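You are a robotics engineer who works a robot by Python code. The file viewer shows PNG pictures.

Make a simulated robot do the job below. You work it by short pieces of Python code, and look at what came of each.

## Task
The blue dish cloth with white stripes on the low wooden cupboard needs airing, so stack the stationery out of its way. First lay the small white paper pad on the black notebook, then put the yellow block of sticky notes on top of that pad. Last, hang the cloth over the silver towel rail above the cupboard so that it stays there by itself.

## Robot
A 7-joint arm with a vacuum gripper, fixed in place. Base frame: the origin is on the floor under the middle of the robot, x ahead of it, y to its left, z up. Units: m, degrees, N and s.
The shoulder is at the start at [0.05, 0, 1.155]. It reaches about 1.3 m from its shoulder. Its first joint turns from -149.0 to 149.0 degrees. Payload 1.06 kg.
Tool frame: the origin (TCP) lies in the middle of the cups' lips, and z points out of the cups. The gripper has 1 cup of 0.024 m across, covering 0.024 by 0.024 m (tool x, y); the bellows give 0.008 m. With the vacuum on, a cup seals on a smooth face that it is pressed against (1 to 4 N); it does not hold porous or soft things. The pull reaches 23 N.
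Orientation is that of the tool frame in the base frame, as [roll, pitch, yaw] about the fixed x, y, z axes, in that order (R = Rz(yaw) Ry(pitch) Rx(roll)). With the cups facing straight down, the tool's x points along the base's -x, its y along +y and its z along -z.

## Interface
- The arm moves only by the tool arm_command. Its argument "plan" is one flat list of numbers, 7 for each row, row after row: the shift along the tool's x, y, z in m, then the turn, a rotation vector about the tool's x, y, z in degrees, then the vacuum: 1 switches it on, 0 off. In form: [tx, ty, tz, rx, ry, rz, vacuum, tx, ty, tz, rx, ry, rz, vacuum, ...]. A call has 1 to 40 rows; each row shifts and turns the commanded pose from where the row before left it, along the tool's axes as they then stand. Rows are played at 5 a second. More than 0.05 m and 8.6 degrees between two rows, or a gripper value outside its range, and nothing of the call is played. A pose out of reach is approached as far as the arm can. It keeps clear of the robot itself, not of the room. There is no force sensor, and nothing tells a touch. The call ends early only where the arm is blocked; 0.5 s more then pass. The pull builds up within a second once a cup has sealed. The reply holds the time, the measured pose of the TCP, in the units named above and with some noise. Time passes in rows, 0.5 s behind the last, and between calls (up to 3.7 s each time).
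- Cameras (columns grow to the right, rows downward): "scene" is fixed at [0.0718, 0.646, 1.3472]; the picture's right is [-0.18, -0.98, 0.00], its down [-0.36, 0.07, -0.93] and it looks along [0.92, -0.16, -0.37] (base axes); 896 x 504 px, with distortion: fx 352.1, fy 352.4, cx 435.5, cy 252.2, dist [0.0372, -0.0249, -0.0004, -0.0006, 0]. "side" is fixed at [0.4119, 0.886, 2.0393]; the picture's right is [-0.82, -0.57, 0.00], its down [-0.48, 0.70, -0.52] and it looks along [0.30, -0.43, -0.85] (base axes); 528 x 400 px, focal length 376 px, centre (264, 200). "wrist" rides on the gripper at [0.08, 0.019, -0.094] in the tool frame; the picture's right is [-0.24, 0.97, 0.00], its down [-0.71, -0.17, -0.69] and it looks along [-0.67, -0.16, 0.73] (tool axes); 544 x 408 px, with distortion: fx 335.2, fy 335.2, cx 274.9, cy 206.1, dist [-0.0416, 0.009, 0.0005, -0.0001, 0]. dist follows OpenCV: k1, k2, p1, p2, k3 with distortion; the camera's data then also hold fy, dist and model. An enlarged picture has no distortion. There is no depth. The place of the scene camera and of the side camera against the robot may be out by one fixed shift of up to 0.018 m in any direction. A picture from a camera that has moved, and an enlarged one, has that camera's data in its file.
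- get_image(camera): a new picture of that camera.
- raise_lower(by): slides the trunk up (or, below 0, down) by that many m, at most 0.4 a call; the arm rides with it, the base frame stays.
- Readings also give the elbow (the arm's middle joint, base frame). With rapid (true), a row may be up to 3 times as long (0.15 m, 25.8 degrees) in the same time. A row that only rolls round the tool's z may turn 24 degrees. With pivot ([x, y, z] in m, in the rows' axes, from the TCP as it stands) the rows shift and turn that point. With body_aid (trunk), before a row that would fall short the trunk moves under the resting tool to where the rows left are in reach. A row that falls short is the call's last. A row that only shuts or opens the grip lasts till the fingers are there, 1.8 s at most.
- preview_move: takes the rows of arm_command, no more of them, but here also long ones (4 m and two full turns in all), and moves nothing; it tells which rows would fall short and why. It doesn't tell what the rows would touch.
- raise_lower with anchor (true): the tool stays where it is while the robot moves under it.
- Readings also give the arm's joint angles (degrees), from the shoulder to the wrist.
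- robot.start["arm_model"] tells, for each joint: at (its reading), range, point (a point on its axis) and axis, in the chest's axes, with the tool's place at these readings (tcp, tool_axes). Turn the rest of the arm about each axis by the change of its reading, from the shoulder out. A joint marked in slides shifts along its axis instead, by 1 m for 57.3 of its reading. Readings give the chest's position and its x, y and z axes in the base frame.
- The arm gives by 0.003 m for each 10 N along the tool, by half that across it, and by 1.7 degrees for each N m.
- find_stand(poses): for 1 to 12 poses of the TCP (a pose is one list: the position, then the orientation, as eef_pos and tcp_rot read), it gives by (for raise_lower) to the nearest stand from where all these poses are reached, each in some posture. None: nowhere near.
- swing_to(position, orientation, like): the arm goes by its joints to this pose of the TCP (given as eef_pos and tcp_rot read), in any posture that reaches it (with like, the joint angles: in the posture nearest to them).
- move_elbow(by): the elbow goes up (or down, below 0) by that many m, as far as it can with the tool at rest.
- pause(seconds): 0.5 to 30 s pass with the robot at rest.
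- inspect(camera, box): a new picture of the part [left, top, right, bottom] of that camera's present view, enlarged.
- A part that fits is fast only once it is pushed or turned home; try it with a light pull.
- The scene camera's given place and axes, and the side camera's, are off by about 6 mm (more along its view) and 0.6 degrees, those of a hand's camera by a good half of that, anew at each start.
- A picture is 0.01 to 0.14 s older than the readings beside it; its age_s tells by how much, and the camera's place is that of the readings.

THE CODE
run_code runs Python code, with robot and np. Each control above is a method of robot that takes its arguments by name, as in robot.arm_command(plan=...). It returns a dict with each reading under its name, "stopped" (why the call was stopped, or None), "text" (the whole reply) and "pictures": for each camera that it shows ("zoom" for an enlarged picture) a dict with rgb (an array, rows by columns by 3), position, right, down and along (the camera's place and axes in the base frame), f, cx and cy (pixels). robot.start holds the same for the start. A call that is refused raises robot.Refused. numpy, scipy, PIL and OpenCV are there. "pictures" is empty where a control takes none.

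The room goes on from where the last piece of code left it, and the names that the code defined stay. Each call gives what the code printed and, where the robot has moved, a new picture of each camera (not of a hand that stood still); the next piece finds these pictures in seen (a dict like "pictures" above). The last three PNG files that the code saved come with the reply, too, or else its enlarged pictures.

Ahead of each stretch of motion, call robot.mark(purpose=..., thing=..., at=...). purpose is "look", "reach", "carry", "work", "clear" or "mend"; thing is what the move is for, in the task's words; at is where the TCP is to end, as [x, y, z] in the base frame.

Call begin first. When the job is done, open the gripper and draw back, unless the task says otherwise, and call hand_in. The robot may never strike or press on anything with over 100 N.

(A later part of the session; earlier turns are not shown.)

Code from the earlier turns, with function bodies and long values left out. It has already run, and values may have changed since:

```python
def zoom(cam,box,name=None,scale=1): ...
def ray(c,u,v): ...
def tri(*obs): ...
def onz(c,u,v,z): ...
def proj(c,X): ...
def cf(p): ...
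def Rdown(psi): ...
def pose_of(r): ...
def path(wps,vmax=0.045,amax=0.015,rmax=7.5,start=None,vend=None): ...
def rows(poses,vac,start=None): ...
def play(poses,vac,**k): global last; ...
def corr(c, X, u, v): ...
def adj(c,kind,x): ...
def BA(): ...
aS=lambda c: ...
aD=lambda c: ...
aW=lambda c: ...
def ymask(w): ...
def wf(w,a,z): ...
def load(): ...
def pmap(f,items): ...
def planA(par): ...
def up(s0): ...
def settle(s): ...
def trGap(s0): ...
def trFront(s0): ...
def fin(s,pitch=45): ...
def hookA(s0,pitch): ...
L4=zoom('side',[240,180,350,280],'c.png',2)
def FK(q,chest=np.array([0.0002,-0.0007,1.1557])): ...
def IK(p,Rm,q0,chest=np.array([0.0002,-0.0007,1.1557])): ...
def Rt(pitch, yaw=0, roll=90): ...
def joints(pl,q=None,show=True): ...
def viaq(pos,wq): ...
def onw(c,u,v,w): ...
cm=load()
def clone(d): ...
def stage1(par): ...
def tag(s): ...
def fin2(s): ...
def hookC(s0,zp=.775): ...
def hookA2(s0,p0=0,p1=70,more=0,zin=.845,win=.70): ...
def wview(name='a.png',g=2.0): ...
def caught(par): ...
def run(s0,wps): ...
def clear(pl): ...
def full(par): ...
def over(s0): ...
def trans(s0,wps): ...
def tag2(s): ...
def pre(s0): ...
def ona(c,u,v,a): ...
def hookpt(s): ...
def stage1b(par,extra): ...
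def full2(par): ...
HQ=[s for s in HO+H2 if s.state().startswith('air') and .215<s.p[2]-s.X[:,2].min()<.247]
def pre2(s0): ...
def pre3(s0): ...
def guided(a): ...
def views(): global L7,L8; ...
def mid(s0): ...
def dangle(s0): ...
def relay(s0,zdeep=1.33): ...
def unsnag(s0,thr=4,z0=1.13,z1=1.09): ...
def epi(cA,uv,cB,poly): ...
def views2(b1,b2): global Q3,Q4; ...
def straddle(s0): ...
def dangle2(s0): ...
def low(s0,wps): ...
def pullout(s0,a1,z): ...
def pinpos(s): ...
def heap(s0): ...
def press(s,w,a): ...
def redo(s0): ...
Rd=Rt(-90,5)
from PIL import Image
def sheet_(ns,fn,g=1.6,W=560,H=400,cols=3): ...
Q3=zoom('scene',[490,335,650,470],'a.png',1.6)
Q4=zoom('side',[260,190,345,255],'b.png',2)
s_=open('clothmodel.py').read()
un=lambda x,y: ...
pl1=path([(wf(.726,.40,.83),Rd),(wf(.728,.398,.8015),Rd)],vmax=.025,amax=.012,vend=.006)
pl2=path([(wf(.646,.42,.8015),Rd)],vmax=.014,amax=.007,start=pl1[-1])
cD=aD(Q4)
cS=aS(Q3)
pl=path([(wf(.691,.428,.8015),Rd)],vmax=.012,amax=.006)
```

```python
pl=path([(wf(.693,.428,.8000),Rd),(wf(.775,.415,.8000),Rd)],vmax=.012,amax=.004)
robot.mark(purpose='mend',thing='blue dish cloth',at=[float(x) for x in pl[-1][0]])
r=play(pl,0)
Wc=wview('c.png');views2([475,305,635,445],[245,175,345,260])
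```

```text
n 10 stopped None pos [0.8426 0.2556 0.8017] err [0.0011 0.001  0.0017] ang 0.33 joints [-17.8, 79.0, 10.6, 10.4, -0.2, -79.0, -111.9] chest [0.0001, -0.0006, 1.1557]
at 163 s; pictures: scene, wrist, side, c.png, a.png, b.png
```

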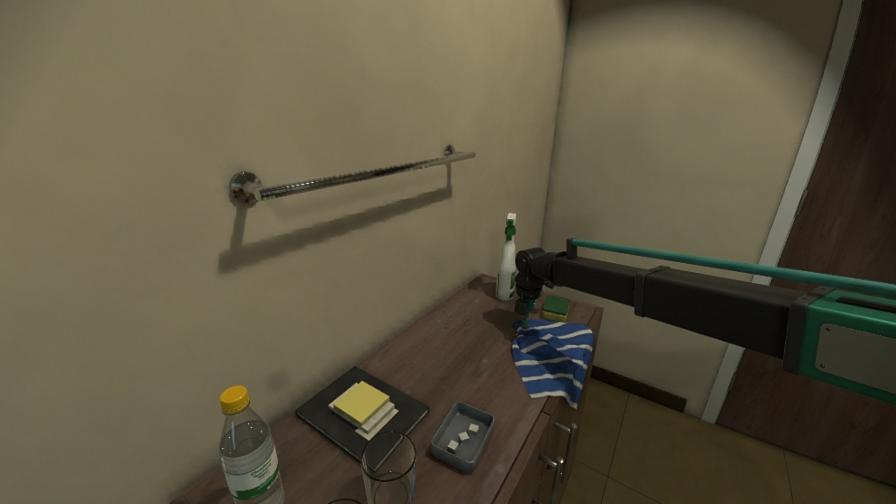

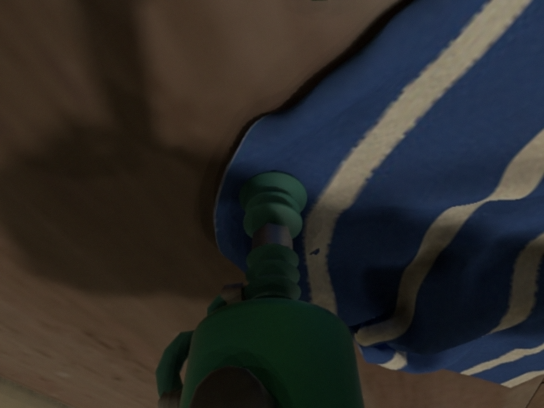

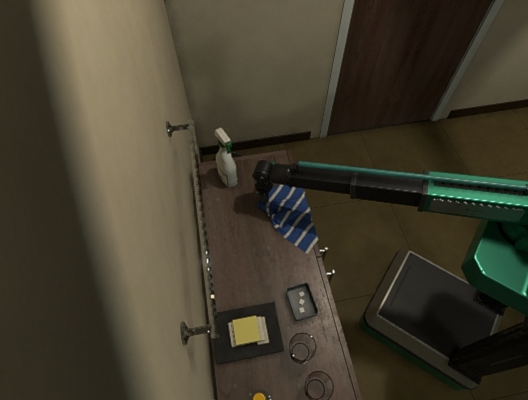

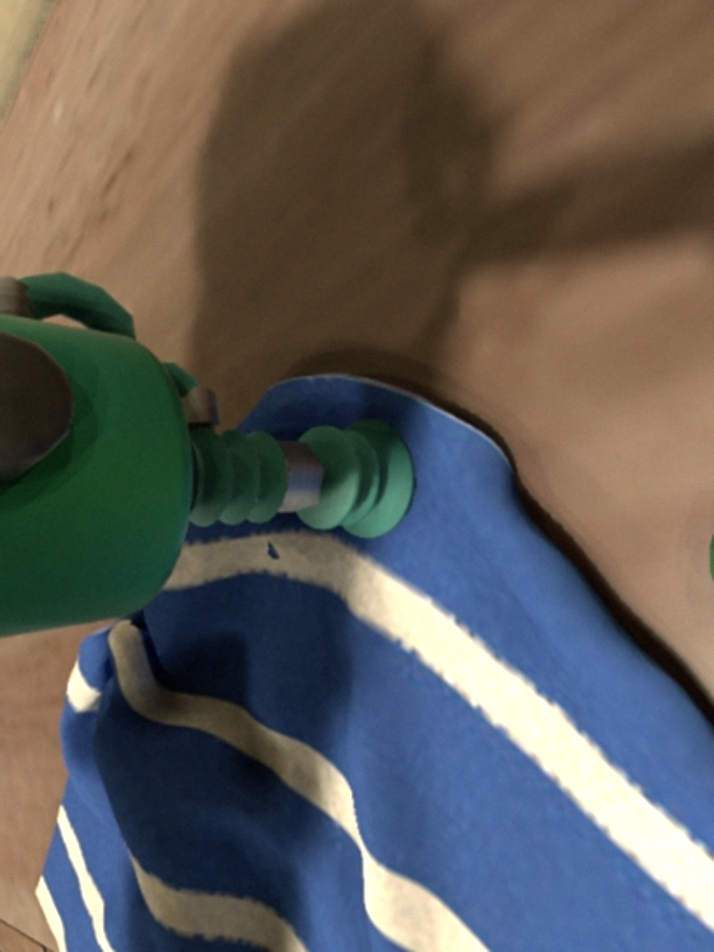

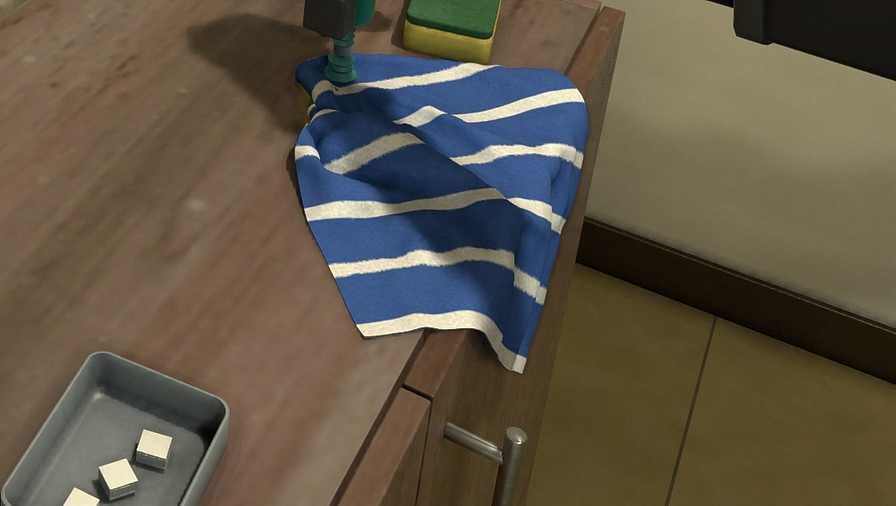

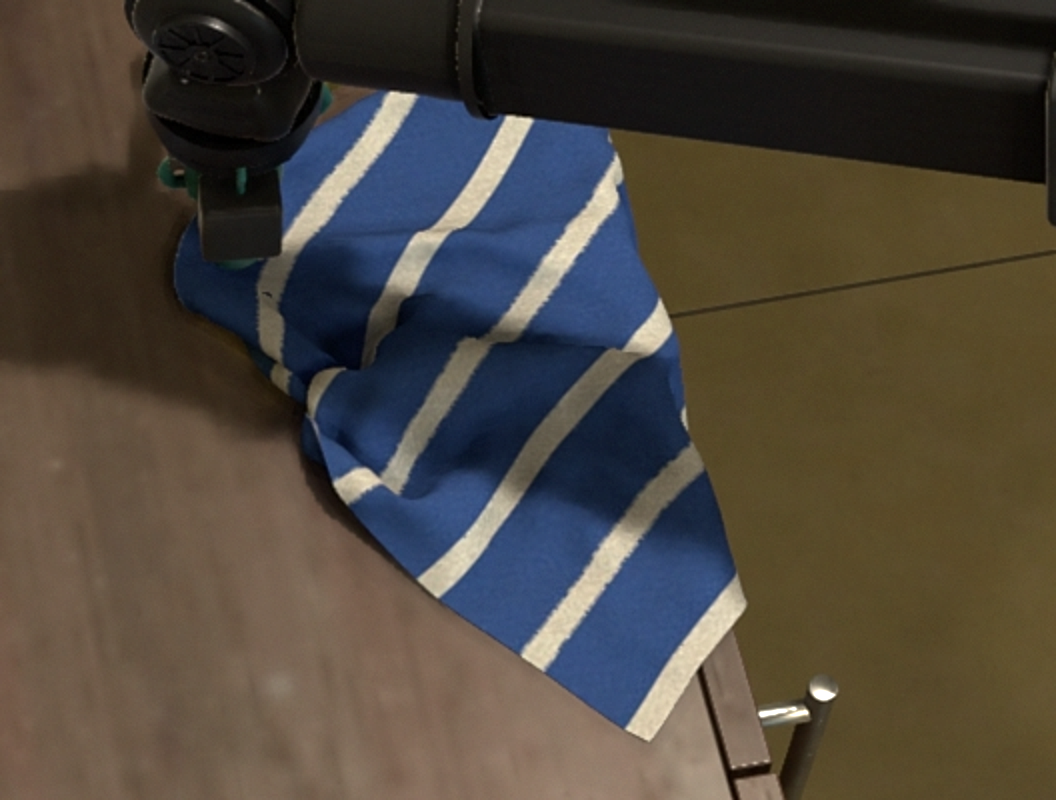

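```python
cD=aD(Q4);cS=aS(Q3)
for nm,s,d in [('rearL',(364,338),(650,741)),('st2r',(331,271),(534,662)),('st3r',(307,214),(430,588)),('st4r',(296,152),(340,495)),('st4V',(328,168),(392,483)),('st1 bulge',(523,368),(745,595)),('st2 bulge',(545,297),(700,458)),('st3 bulge',(563,226),(667,317)),('st4 bulge',(582,158),(620,170)),('rear bulge',(296,75),(178,290))]:
    X,e=tri((cS,*s),(cD,d[0]/2,d[1]/2));print(nm,np.round(cf(X),3),np.round(e,4))
print(s_[2600:3600])
import time
t=time.time();s=clone(HQ[0]);s.move(s.p,T=1.0);print('sim speed',time.time()-t,s.dt,s.N)
Z3_=zoom('scene',[540,310,620,430],'a.png',1.8);Image.open('a.png').point(lambda v:min(255,int(v*2.0))).save('a.png')
```

```text
rearL [0.662 0.167 0.803] [0.0008 0.0008]
st2r [0.698 0.207 0.804] [0.0008 0.0008]
st3r [0.73  0.245 0.806] [0.0002 0.0002]
st4r [0.757 0.286 0.817] [0.0004 0.0004]
st4V [0.735 0.29  0.811] [0.0002 0.0002]
st1 bulge [0.593 0.246 0.753] [0.0052 0.0052]
st2 bulge [0.597 0.307 0.76 ] [0.0053 0.0053]
st3 bulge [0.599 0.364 0.776] [0.0029 0.0029]
st4 bulge [0.604 0.432 0.788] [0.0027 0.0027]
rear bulge [0.803 0.398 0.801] [0.0012 0.0012]
():S[i,k]=v
        s.S=S;s.Ss=sp.csr_matrix(S);s.ns=len(S);s.e=e
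        s.ft=np.zeros((3,s.ns,3));s.p=np.array([.3,.27,1.]);s.u=np.array([0,0,-1.]);s.pin=None;s.dt=4e-4;s.k=0;s.snaps=[];s.rad=.0015
        U=S@s.uv;s.U=U
    def env(s,P):
        w,a,z=P.T
        d,nw,nz=box2(np.abs(w-.825),z,.208,0.0,.801);n=np.c_[nw*np.sign(w-.825),0*d,nz];mu=np.full(len(d),s.mu)
        def mn(d2,n2,m):
            k=d2<d;d[k]=d2[k];n[k]=n2[k] if n2.ndim>1 else n2;mu[k]=m
        mn(1.05-w,np.array([-1.,0,0]),s.mu);mn(z.copy(),np.array([0,0,1.]),s.mu)
        for A,B,r in (((.982,-.155,1.2435),(.982,.458,1.2435),.008),((.579,.196,.75),(.579,.196,.6),.006),((.579,.196,.733),(.617,.196,.733),.005),((.982,.43,1.2435),(1.05,.43,1.2435),.007)):
            A=np.array(A);v=np.array(B)-A
            if abs(A[2]-z.mean())>.3:continue
            q=P-A;q-=np.clip(q@v/(v@v),0,1)[:,None]*v;l=np.sqrt((q*q).sum(1))+1e-9;mn(l-r,q/l[:,None],s.mur)
        return d,n,mu
    def tool(s,P):
        q=P-s.p;t=-(q@s
sim speed 1.310335397720337 0.0004 11
at 163 s; pictures: a.png
```

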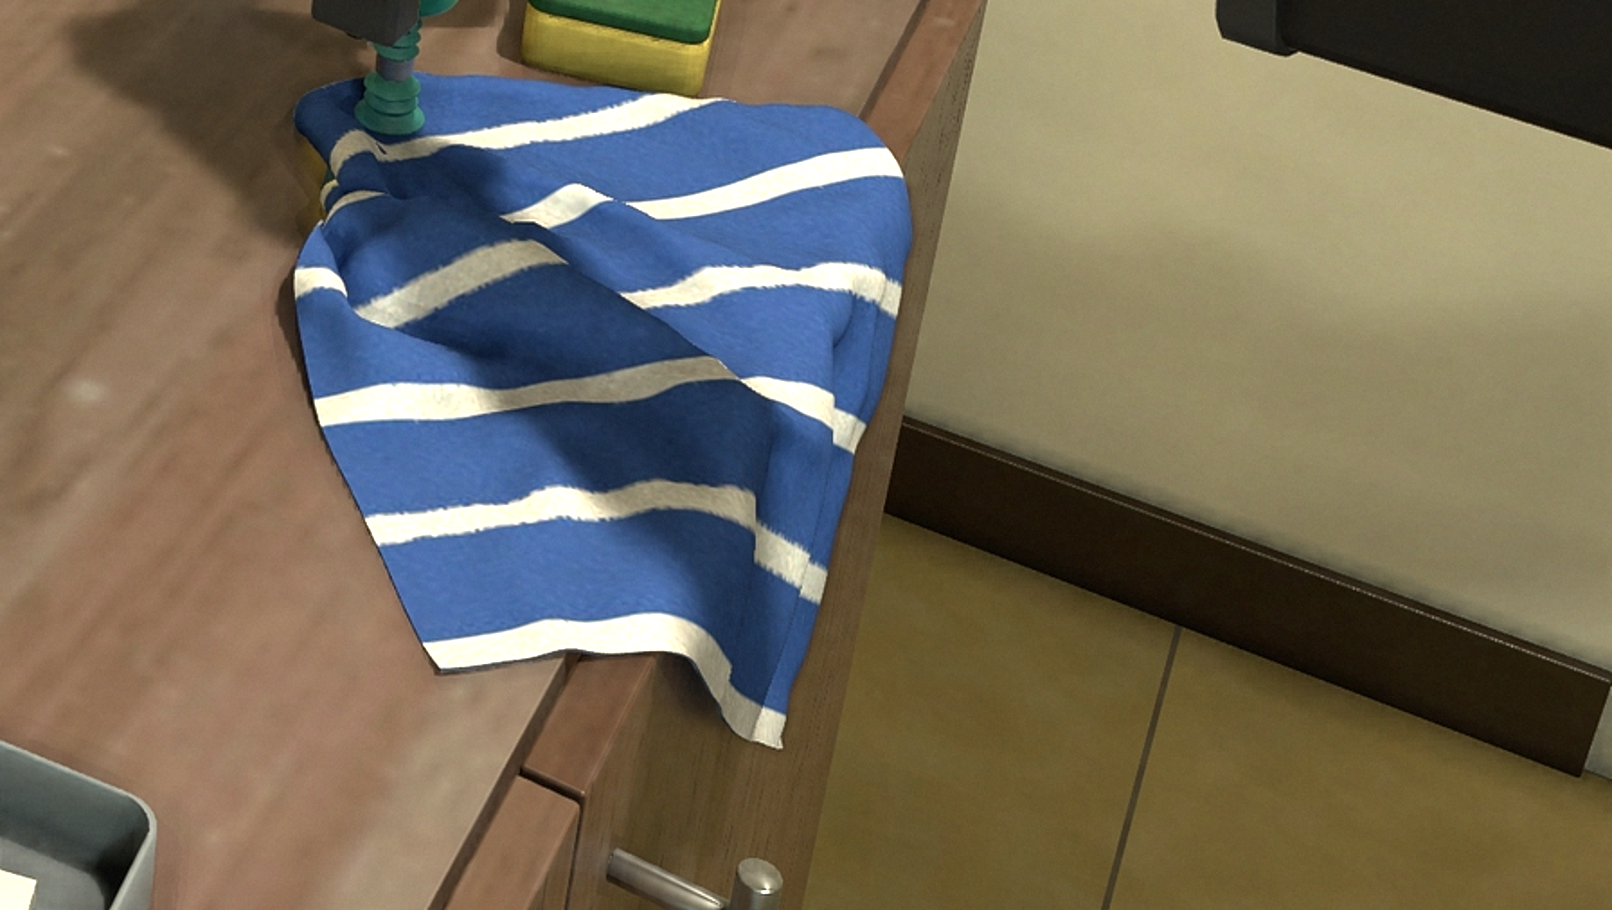

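```python
class S3(cm.Sim2):
    tie=None
    def step(s,p,u):
        if s.tie is not None:
            r=s.tie;d=r@s.X;l=np.linalg.norm(d)+1e-9;f=min(2e4*max(l-.004,0),300)
            s.V-=s.dt*np.outer(r,d/l*f+30*(r@s.V))
        cm.Sim2.step(s,p,u)
def clone(d):
    s=S3.__new__(S3);s.__dict__.update(d if isinstance(d,dict) else d.__dict__)
    for k in('X','V','FT','cft','p','u'):
        if hasattr(s,k):setattr(s,k,getattr(s,k).copy())
    s.snaps=list(s.snaps);s.k=0;return s
def at(s,u,v): return s.S[np.argmin(np.linalg.norm(s.U-[u,v],axis=1))]
def make(par,ang,oh,tie=False,ac=.31):
    # ang: turn of the cloth, oh: how far the middle lies behind the door face
    par=dict(par);ke=par.pop('ke',4e5);cam=par.pop('cam',True);s=S3(**par);s.ke=ke;s.prep();s.cam=False
    uv=s.X[:,:2]-s.X[:,:2].mean(0);z=np.full(len(uv),.803)
    if tie:
        A=np.array([.15,.15]);B=np.array([.06,-.02]);n=(A-B)/np.linalg.norm(A-B);d=(uv-(A+B)/2)@n
        uv=uv-2*np.maximum(d,0)[:,None]*n*.93;d2=np.abs(d)
        z=np.where(d>.008,.803,.803+.009*np.clip((d+.17)/.05,0,1));s.tie=at(s,.3,.3)-at(s,.21,.13)
    c,sn=np.cos(np.radians(ang)),np.sin(np.radians(ang));w=.617+oh+c*uv[:,0]+sn*uv[:,1];a=ac-sn*uv[:,0]+c*uv[:,1]
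    o=np.maximum(.621-w,0);R_=.012;th=np.minimum(o/R_,np.pi/2)
    s.X=np.c_[np.where(o>0,.621-R_*np.sin(th),w),a,z-R_*(1-np.cos(th))-np.maximum(o-R_*np.pi/2,0)];s.V*=0
    mu=s.mu;s.mu=1.0;s.move(s.p,T=.8,snap=False);s.mu=mu;s.move(s.p,T=.4);s.cam=cam;s.m0=(s.X[:,0]<.617).mean();return s
def catch(s,a=.31,wps=None):
    zl=s.X[np.abs(s.X[:,1]-a)<.04,2].min()
    s.jump((.616,a,zl-.025),cm.U(0));s.move((.616,a,.75),v=.08)
    for w,z,p,sn in wps or [(.615,.795,2,0),(.607,.83,32,0),(.607,.865,60,1),(.62,.925,59,0),(.668,1.0,58,1),(.76,1.09,60,0),(.80,1.2,60,1)]:s.move((w,a,z),cm.U(p),v=.12,snap=bool(sn))
    s.move((.85,.22,1.465),v=.25,snap=False);s.move((.91,.2,1.515),v=.15,snap=False);s.move(s.p,T=.6);return s
def hk(s):
    if s.X[:,2].min()<1.0:return 'FELL'
    P=s.Ss@s.X;d=np.linalg.norm(P-(s.p+s.u*.003),axis=1);k=np.argsort(d)[:6];return '(%.3f,%.3f)'%tuple(s.U[k].mean(0))
def pars(n,seed,mut):
    rg=np.random.default_rng(seed)
    return [dict(N=int(rg.integers(10,14)),lb=rg.uniform(.013,.018),mu=rg.uniform(.45,.6),mut=mut,mur=.3,seed=seed+i,selfc=True,ke=4e5,cam=bool(i%2)) for i in range(n)]
t=time.time()
MT=[.35,.5,.7,1.0]
E1=pmap(lambda p:catch(make(p,0,.036)),[p for m in MT for p in pars(4,10,m)])
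for i,m in enumerate(MT):print('edge',m,[(round(s.m0,2),hk(s)) for s in E1[4*i:4*i+4]])
print(time.time()-t)
```

```text
edge 0.35 [(np.float64(0.38), '(0.100,0.188)'), (np.float64(0.38), '(0.114,0.189)'), (np.float64(0.4), '(0.079,0.167)'), (np.float64(0.4), 'FELL')]
edge 0.5 [(np.float64(0.38), '(0.094,0.174)'), (np.float64(0.38), '(0.112,0.166)'), (np.float64(0.4), '(0.076,0.169)'), (np.float64(0.4), '(0.075,0.188)')]
edge 0.7 [(np.float64(0.38), '(0.102,0.167)'), (np.float64(0.38), '(0.081,0.168)'), (np.float64(0.4), '(0.043,0.151)'), (np.float64(0.4), '(0.040,0.224)')]
edge 1.0 [(np.float64(0.38), '(0.093,0.165)'), (np.float64(0.38), '(0.090,0.147)'), (np.float64(0.4), '(0.064,0.161)'), (np.float64(0.4), '(0.046,0.200)')]
121.81426048278809
at 163 s; pictures: none, as the robot has not moved
```

```python
t=time.time()
PP=[p for m,sd in((.45,20),(.8,30)) for p in pars(4,sd,m)]
def dg(a):
    p,oh,tie=a;s=make(p,42,oh,tie,ac=.335);s.ok0=s.X[:,2].min()>.55;return catch(s,.335)
CF_=[(.05,False),(.032,False),(.032,True)]
D1=pmap(dg,[(p,oh,tie) for oh,tie in CF_ for p in PP])
for i,c in enumerate(CF_):print(c,[(round(float(s.m0),2),bool(s.ok0),hk(s)) for s in D1[8*i:8*i+8]])
print(time.time()-t)
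cm.sheet([D1[9],D1[13],D1[17],D1[21]],'a.png',size=190)
```

```text
(0.05, False) [(0.31, True, 'FELL'), (0.32, True, 'FELL'), (0.31, True, '(0.080,0.084)'), (0.32, True, 'FELL'), (0.33, True, '(0.090,0.085)'), (0.32, True, 'FELL'), (0.33, True, '(0.022,0.032)'), (0.31, True, 'FELL')]
(0.032, False) [(0.42, True, '(0.022,0.027)'), (0.4, True, 'FELL'), (0.4, True, '(0.118,0.137)'), (0.4, True, '(0.068,0.094)'), (0.37, True, '(0.083,0.082)'), (0.39, True, '(0.079,0.100)'), (0.37, True, '(0.094,0.093)'), (0.4, True, '(0.075,0.084)')]
(0.032, True) [(0.46, True, 'FELL'), (0.78, True, '(0.017,0.180)'), (0.45, True, '(0.137,0.137)'), (1.0, False, '(0.150,0.085)'), (0.47, True, '(0.239,0.260)'), (1.0, False, '(0.096,0.129)'), (0.39, True, 'FELL'), (0.44, True, 'FELL')]
186.56235790252686
at 163 s; pictures: a.png
```

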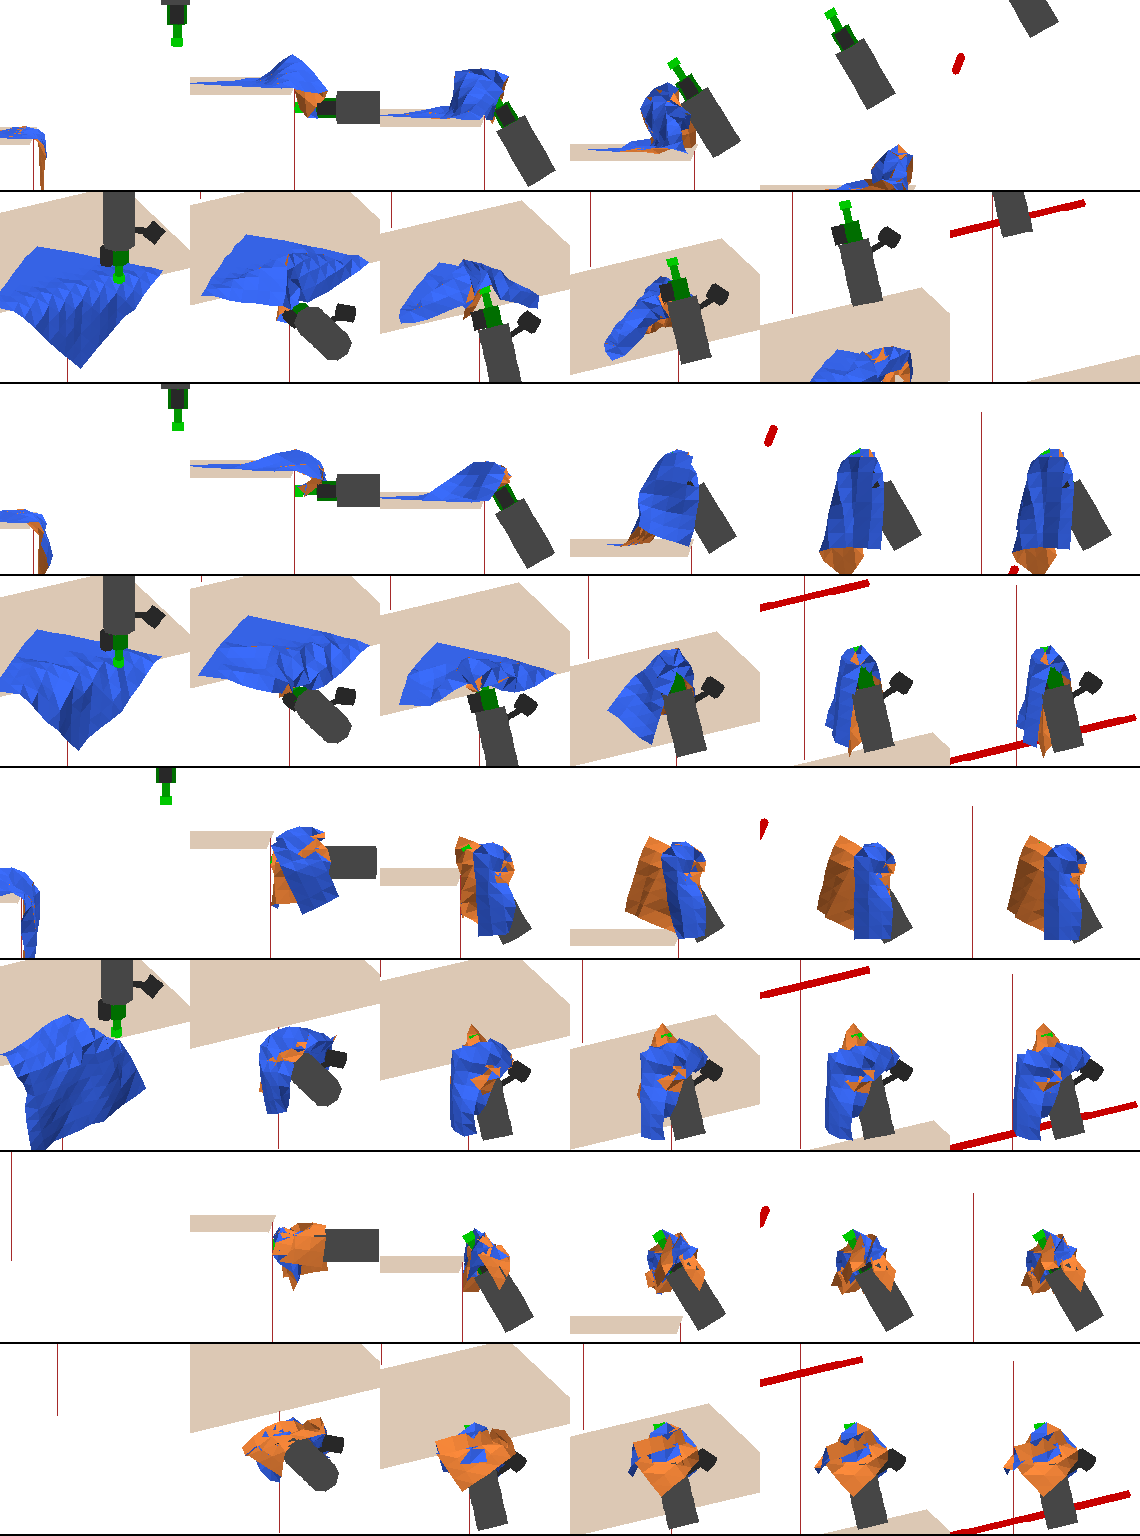

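```python
pl1=path([(wf(.775,.414,.83),Rd),(wf(.755,.375,.858),Rd),(wf(.69,.26,.852),Rd),(wf(.672,.225,.826),Rd),(wf(.671,.223,.799),Rd)],vmax=.045,amax=.014,vend=.006)
pl2=path([(wf(.765,.195,.799),Rd)],vmax=.014,amax=.007,start=pl1[-1])
pl=pl1+[pl1[-1]]+pl2
js=joints(pl,show=False);print(np.round(js[-1]),clear(pl))
robot.mark(purpose='mend',thing='blue dish cloth',at=[float(x) for x in pl[-1][0]])
r=play(pl,0)
Wc=wview('c.png');views2([475,310,635,445],[245,175,345,270])
```

```text
[-33.  78.   9.   8.   0. -78. -97.] [0.036  0.233  0.2473]
n 20 stopped None pos [0.6806 0.4022 0.8011] err [ 0.0018 -0.0009  0.0021] ang 0.33 joints [-32.7, 77.8, 8.3, 8.1, -0.2, -77.8, -97.1] chest [0.0001, -0.0006, 1.1557]
at 167 s; pictures: scene, wrist, side, c.png, a.png, b.png
```

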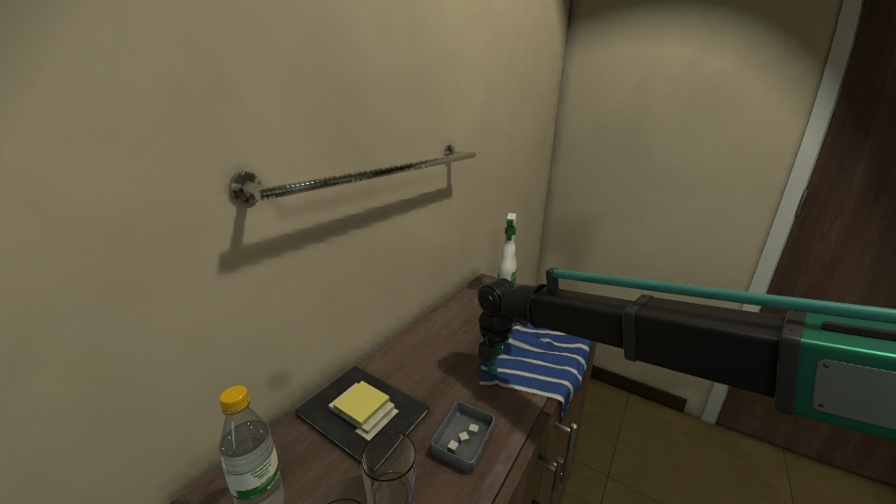

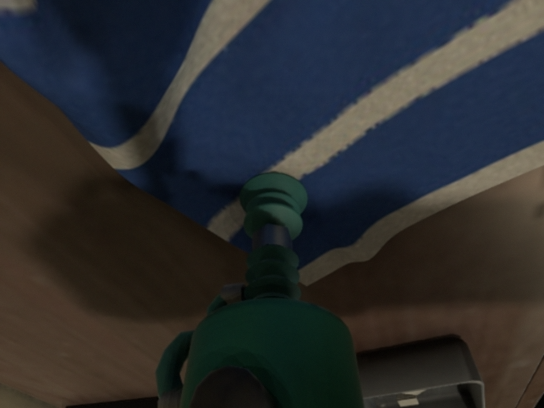

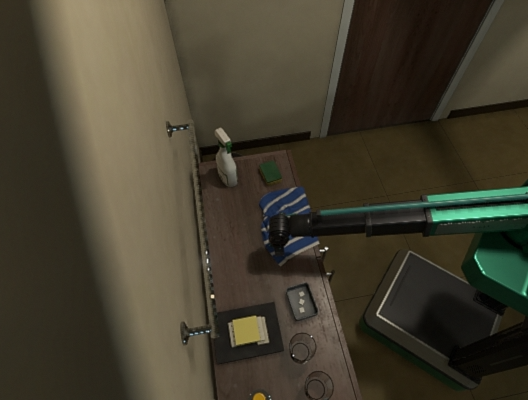

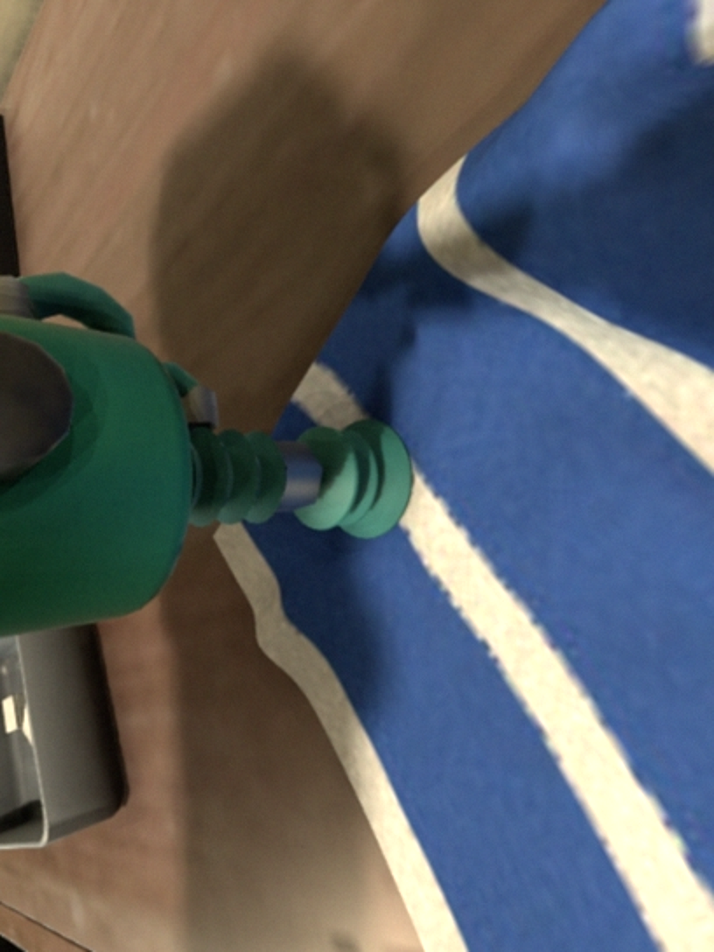

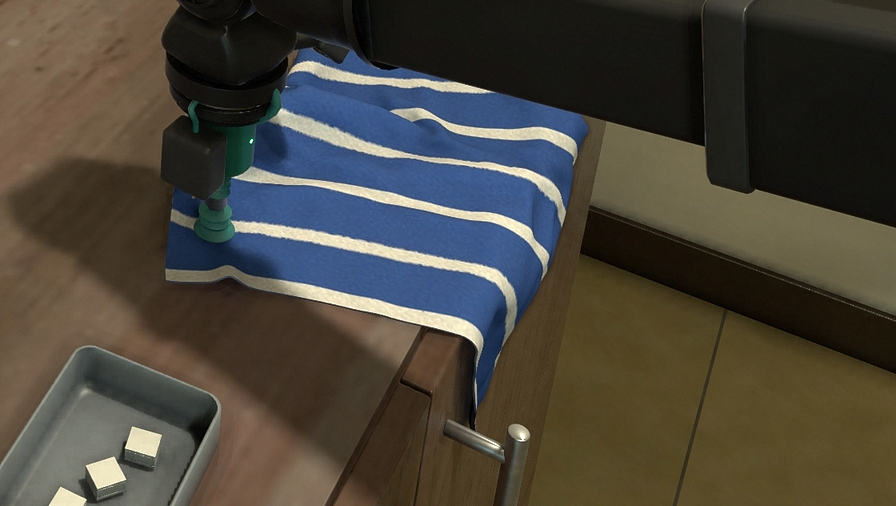

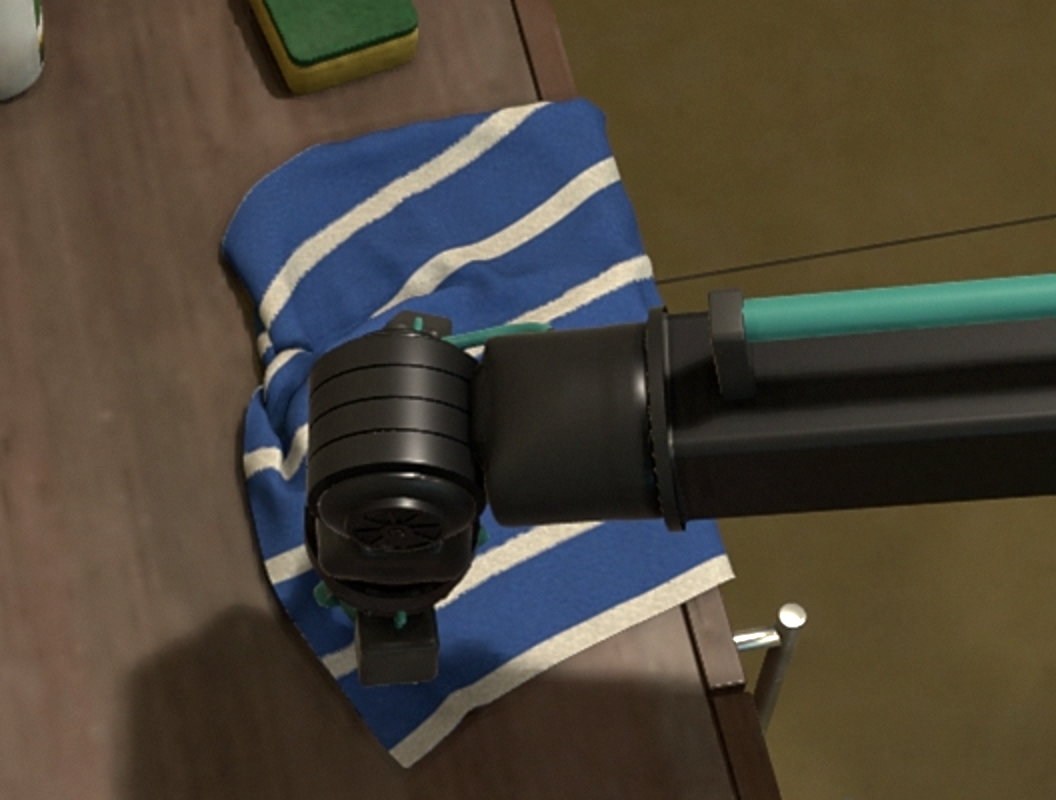

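```python
cD=aD(Q4);cS=aS(Q3)
def polylen(pts,z=.806):
    P=np.array([cf(onz(cD,x/2,y/2,z)) for x,y in pts]);return P,np.linalg.norm(np.diff(P,axis=0),axis=1).sum()
for nm,pts in [('edge',[(407,768),(465,715),(550,665),(685,605),(722,585)]),('st2',[(330,670),(440,598),(540,545),(600,520),(690,485)]),('st4',[(246,463),(280,458),(290,472),(305,430),(480,345),(600,283),(645,266)]),('st6',[(265,320),(300,255),(390,195),(480,138),(540,102)]),('st5',[(390,310),(440,265),(510,238),(560,195),(610,168)])]:
    P,L=polylen(pts);print(nm,np.round(P[0,:2],3),np.round(P[-1,:2],3),round(L,3))
X,e=tri((cS,165,280),(cD,407/2,768/2));print(cf(X),e)
```

```text
edge [0.767 0.139] [0.617 0.195] 0.161
st2 [0.79  0.188] [0.619 0.244] 0.181
st4 [0.807 0.291] [0.61  0.356] 0.222
st6 [0.786 0.361] [0.636 0.452] 0.179
st5 [0.729 0.355] [0.613 0.41 ] 0.13
[0.7679 0.1385 0.8053] [0.0007830730990448111, 0.0007830730990446982]
at 167 s; pictures: none, as the robot has not moved
```

```python
pl=path([(wf(.797,.188,.799),Rd)],vmax=.012,amax=.006)
robot.mark(purpose='mend',thing='blue dish cloth',at=[float(x) for x in pl[-1][0]])
r=play(pl,0)
Wc=wview('c.png');views2([465,310,625,445],[240,175,340,270])
```

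```text
n 4 stopped None pos [0.698  0.4304 0.8013] err [ 0.0015 -0.0002  0.0023] ang 0.33 joints [-33.6, 78.3, 9.1, 8.9, -0.2, -78.3, -96.1] chest [0.0001, -0.0007, 1.1557]
at 168 s; pictures: scene, wrist, side, c.png, a.png, b.png
```

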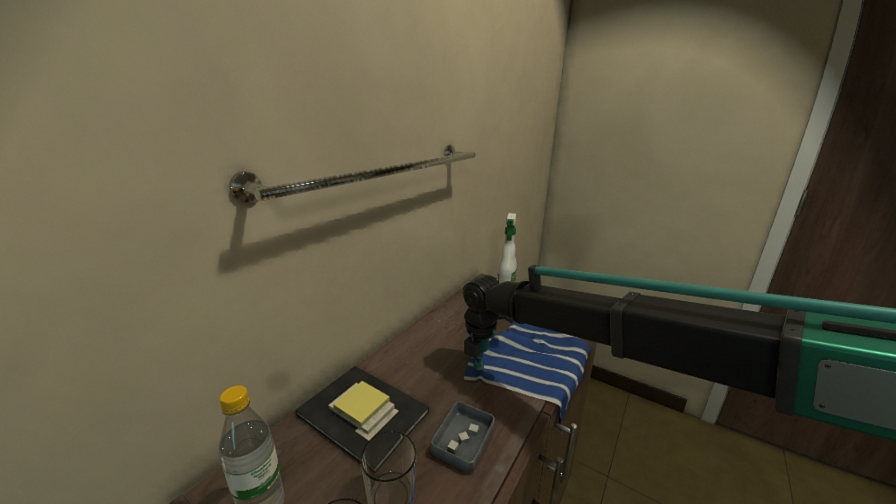

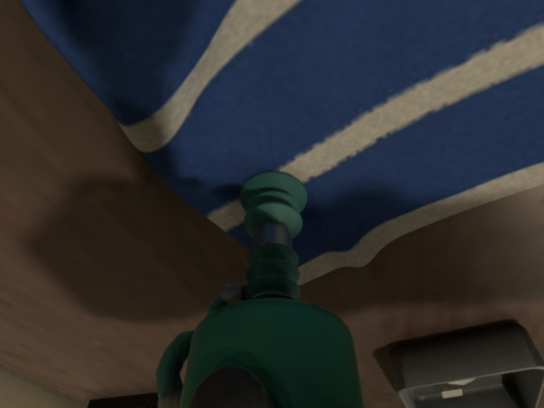

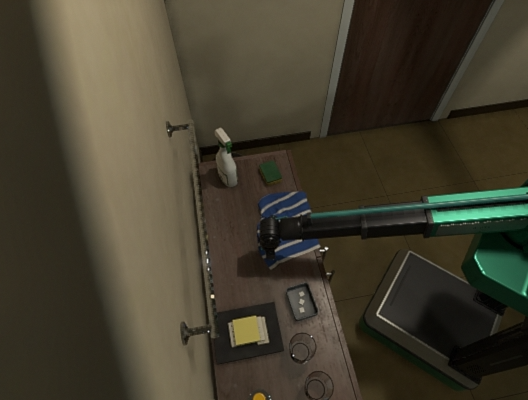

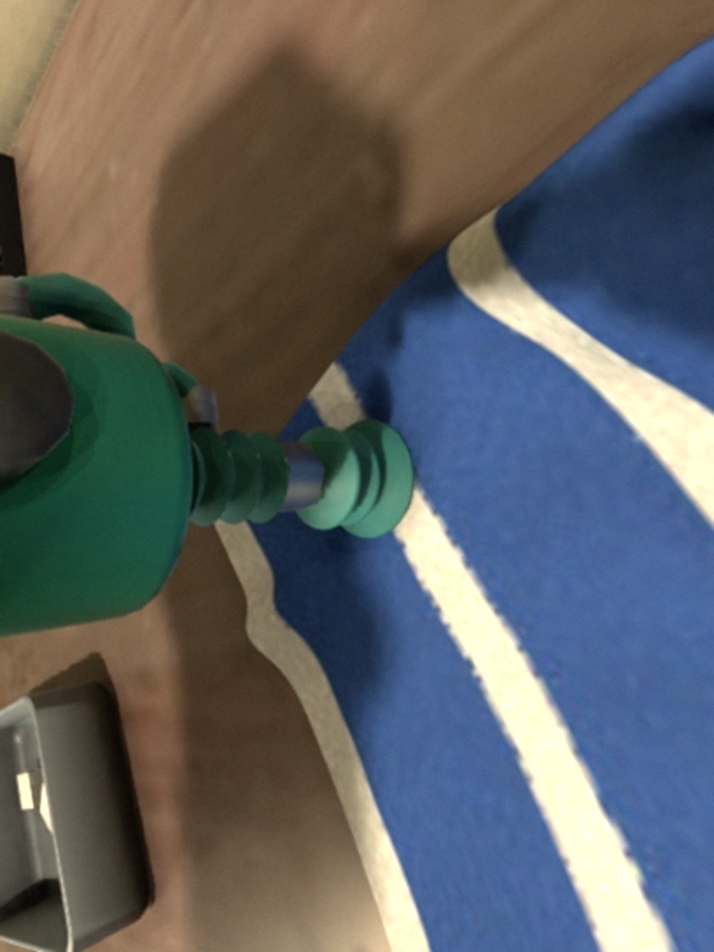

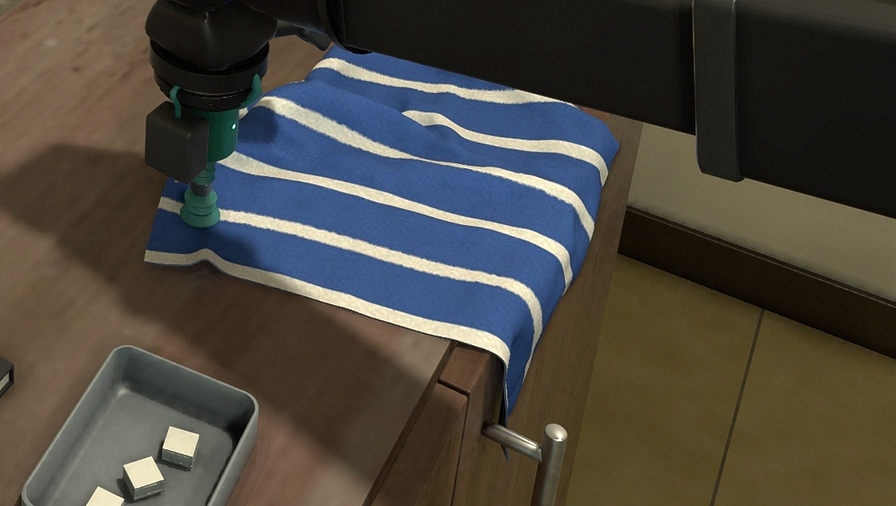

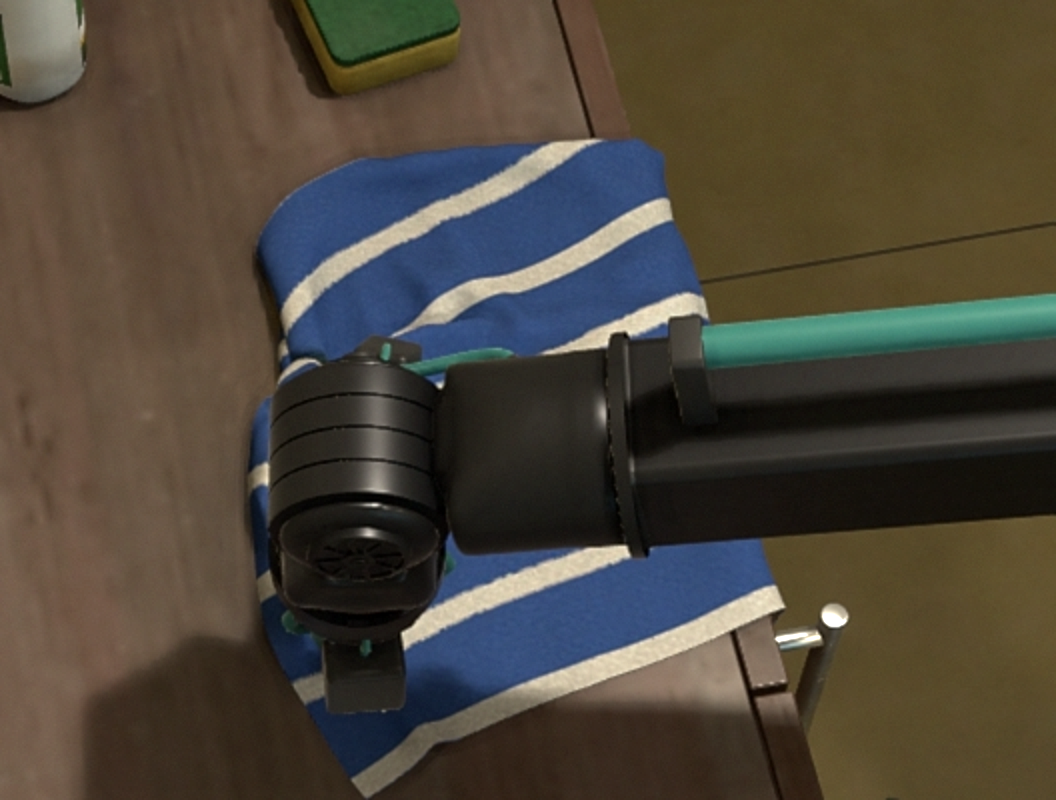

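```python
cD=aD(Q4)
for nm,pts in [('edge',[(368,798),(435,745),(560,692),(735,632),(772,612)]),('st4',[(548,352),(640,318),(700,303)]),('st5',[(400,330),(470,290),(530,275),(600,235),(665,208)])]:
    P,L=polylen(pts);print(nm,np.round(P[:,:2],3).tolist(),round(L,3))
pl1=path([(wf(.796,.19,.826),Rd),(wf(.775,.24,.852),Rd),(wf(.725,.33,.85),Rd),(wf(.707,.36,.826),Rd),(wf(.706,.362,.7995),Rd)],vmax=.045,amax=.014,vend=.006)
pl2=path([(wf(.654,.368,.7995),Rd)],vmax=.011,amax=.006,start=pl1[-1])
pl=pl1+[pl1[-1]]+pl2
robot.mark(purpose='mend',thing='blue dish cloth',at=[float(x) for x in pl[-1][0]])
r=play(pl,0)
Wc=wview('c.png');views2([475,310,635,445],[245,175,345,270])
```

```text
edge [[0.803, 0.132], [0.771, 0.15], [0.714, 0.163], [0.635, 0.176], [0.617, 0.182]] 0.194
st4 [[0.683, 0.324], [0.638, 0.333], [0.609, 0.336]] 0.074
st5 [[0.745, 0.348], [0.71, 0.362], [0.682, 0.365], [0.645, 0.379], [0.612, 0.388]] 0.14
n 16 stopped None pos [0.7244 0.2033 0.8008] err [0.0017 0.0011 0.0013] ang 0.33 joints [-16.8, 77.0, 7.0, 6.8, -0.1, -76.9, -113.0] chest [0.0001, -0.0006, 1.1557]
at 172 s; pictures: scene, wrist, side, c.png, a.png, b.png
```

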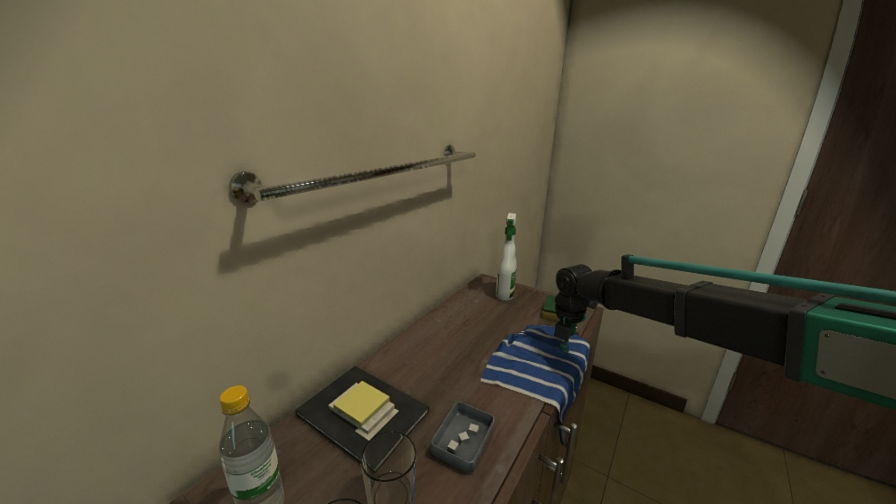

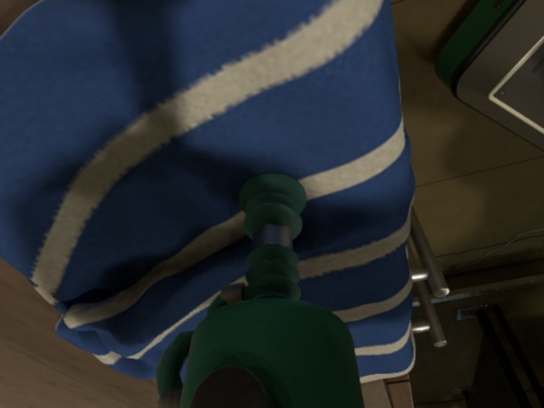

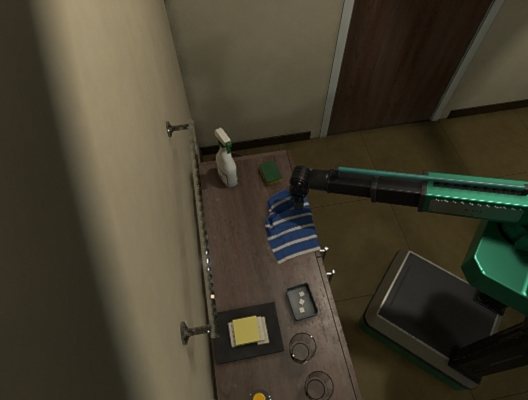

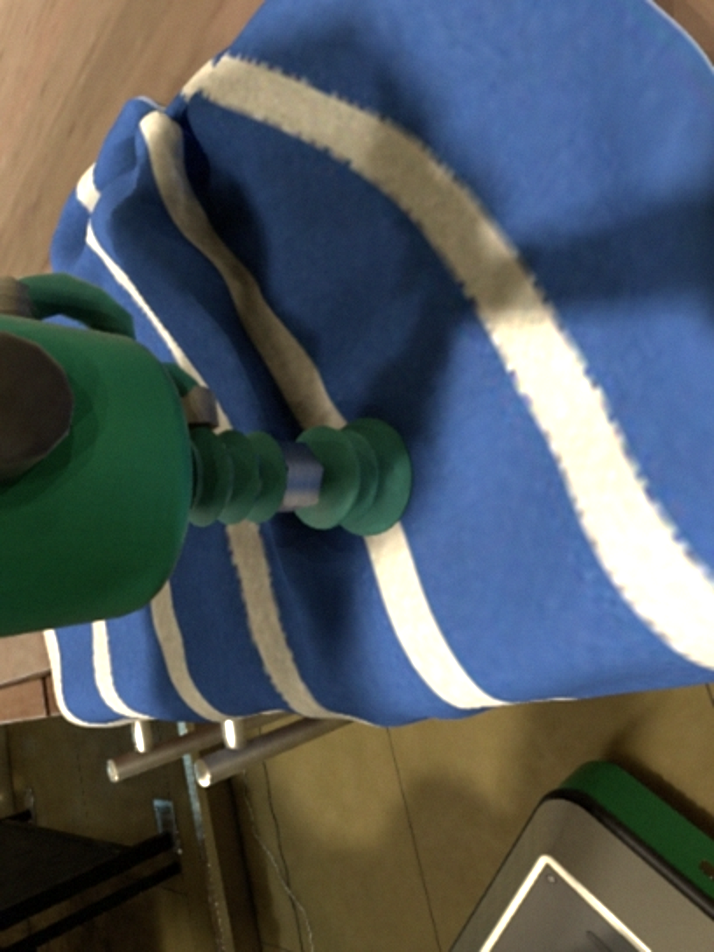

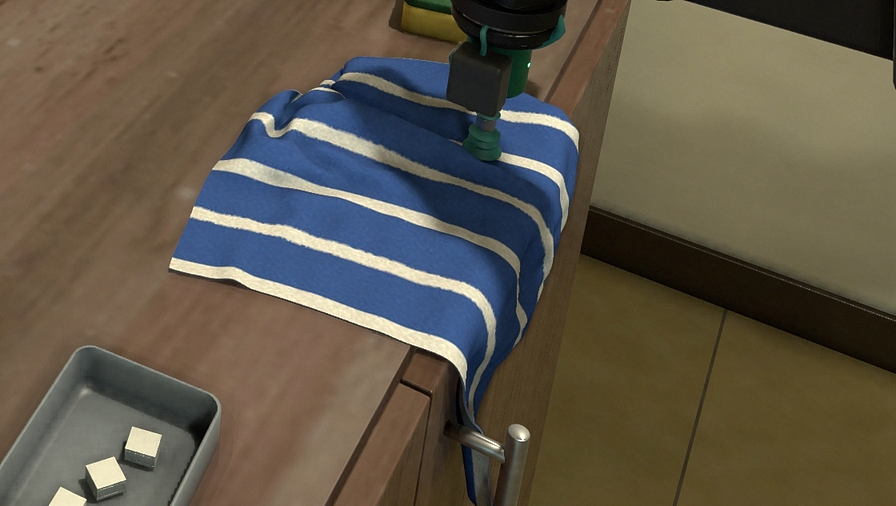

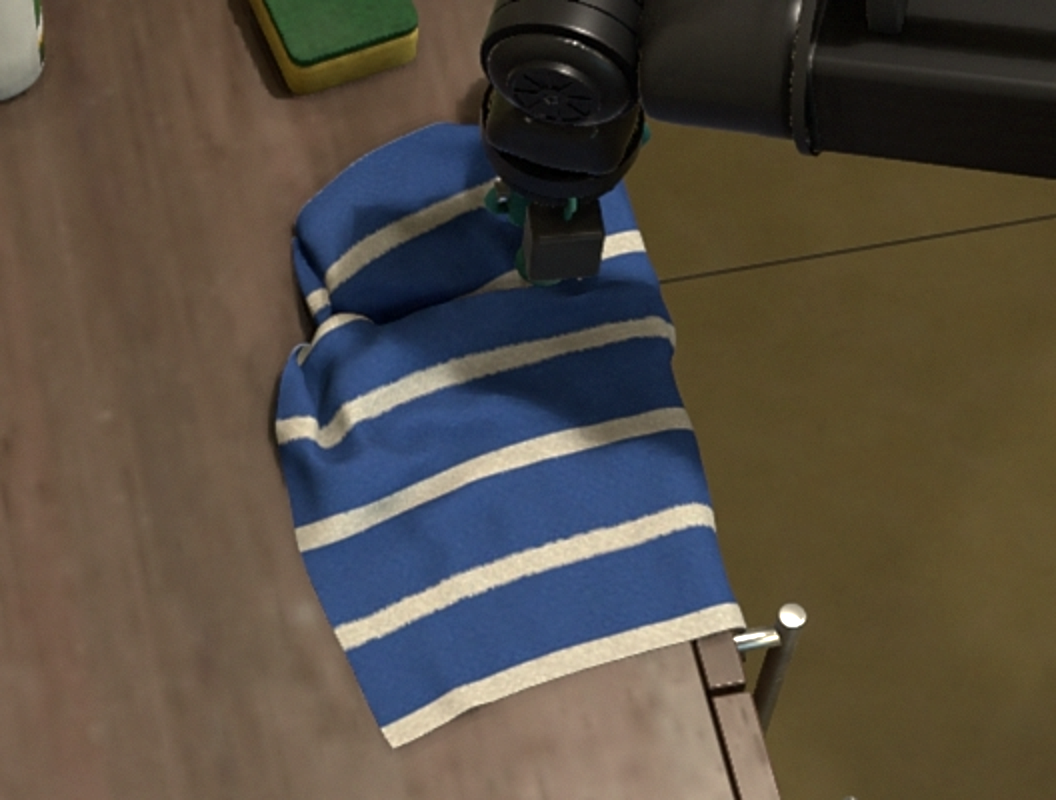

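```python
cD=aD(Q4);cS=aS(Q3);cW=aW(Wc)
def to_edge(pts,z=.806):
    P=np.array([cf(onz(cD,x/2,y/2,z)) for x,y in pts]);L=np.linalg.norm(np.diff(P,axis=0),axis=1).sum()+(P[-1,0]-.617)
    return np.round(P[0,:2],3),np.round(P[-1,:2],3),'on top',round(L,3),'over',round(.3-L,3)
for nm,pts in [('edge',[(392,740),(465,697),(580,657),(695,628)]),('st2',[(340,640),(450,592),(570,550),(680,518)]),('st3',[(298,540),(400,502),(520,452),(660,420)]),('st4',[(278,431),(315,428),(325,440),(345,412),(470,365),(630,330)])]:
    print(nm,*to_edge(pts))
Z3_=zoom('scene',[535,330,620,470],'a.png',1.8);Image.open('a.png').point(lambda v:min(255,int(v*2.0))).save('a.png')
c3=aS(Z3_)
cD4=aD(L4)
cD=cD4
for nm,pts in [('edge',[(336,654),(500,612),(690,578)]),('st2',[(310,554),(480,510),(650,482)]),('st4',[(250,364),(420,322),(620,292)])]:
    print('first run',nm,*to_edge(pts))
cD=aD(Q4)
```

```text
edge [0.771 0.152] [0.634 0.178] on top 0.157 over 0.143
st2 [0.783 0.201] [0.627 0.229] on top 0.169 over 0.131
st3 [0.792 0.25 ] [0.623 0.278] on top 0.178 over 0.122
st4 [0.79  0.304] [0.625 0.325] on top 0.184 over 0.116
first run edge [0.797 0.161] [0.635 0.167] on top 0.18 over 0.12
first run st2 [0.799 0.211] [0.641 0.216] on top 0.183 over 0.117
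first run st4 [0.808 0.31 ] [0.63  0.315] on top 0.192 over 0.108
at 172 s; pictures: a.png
```

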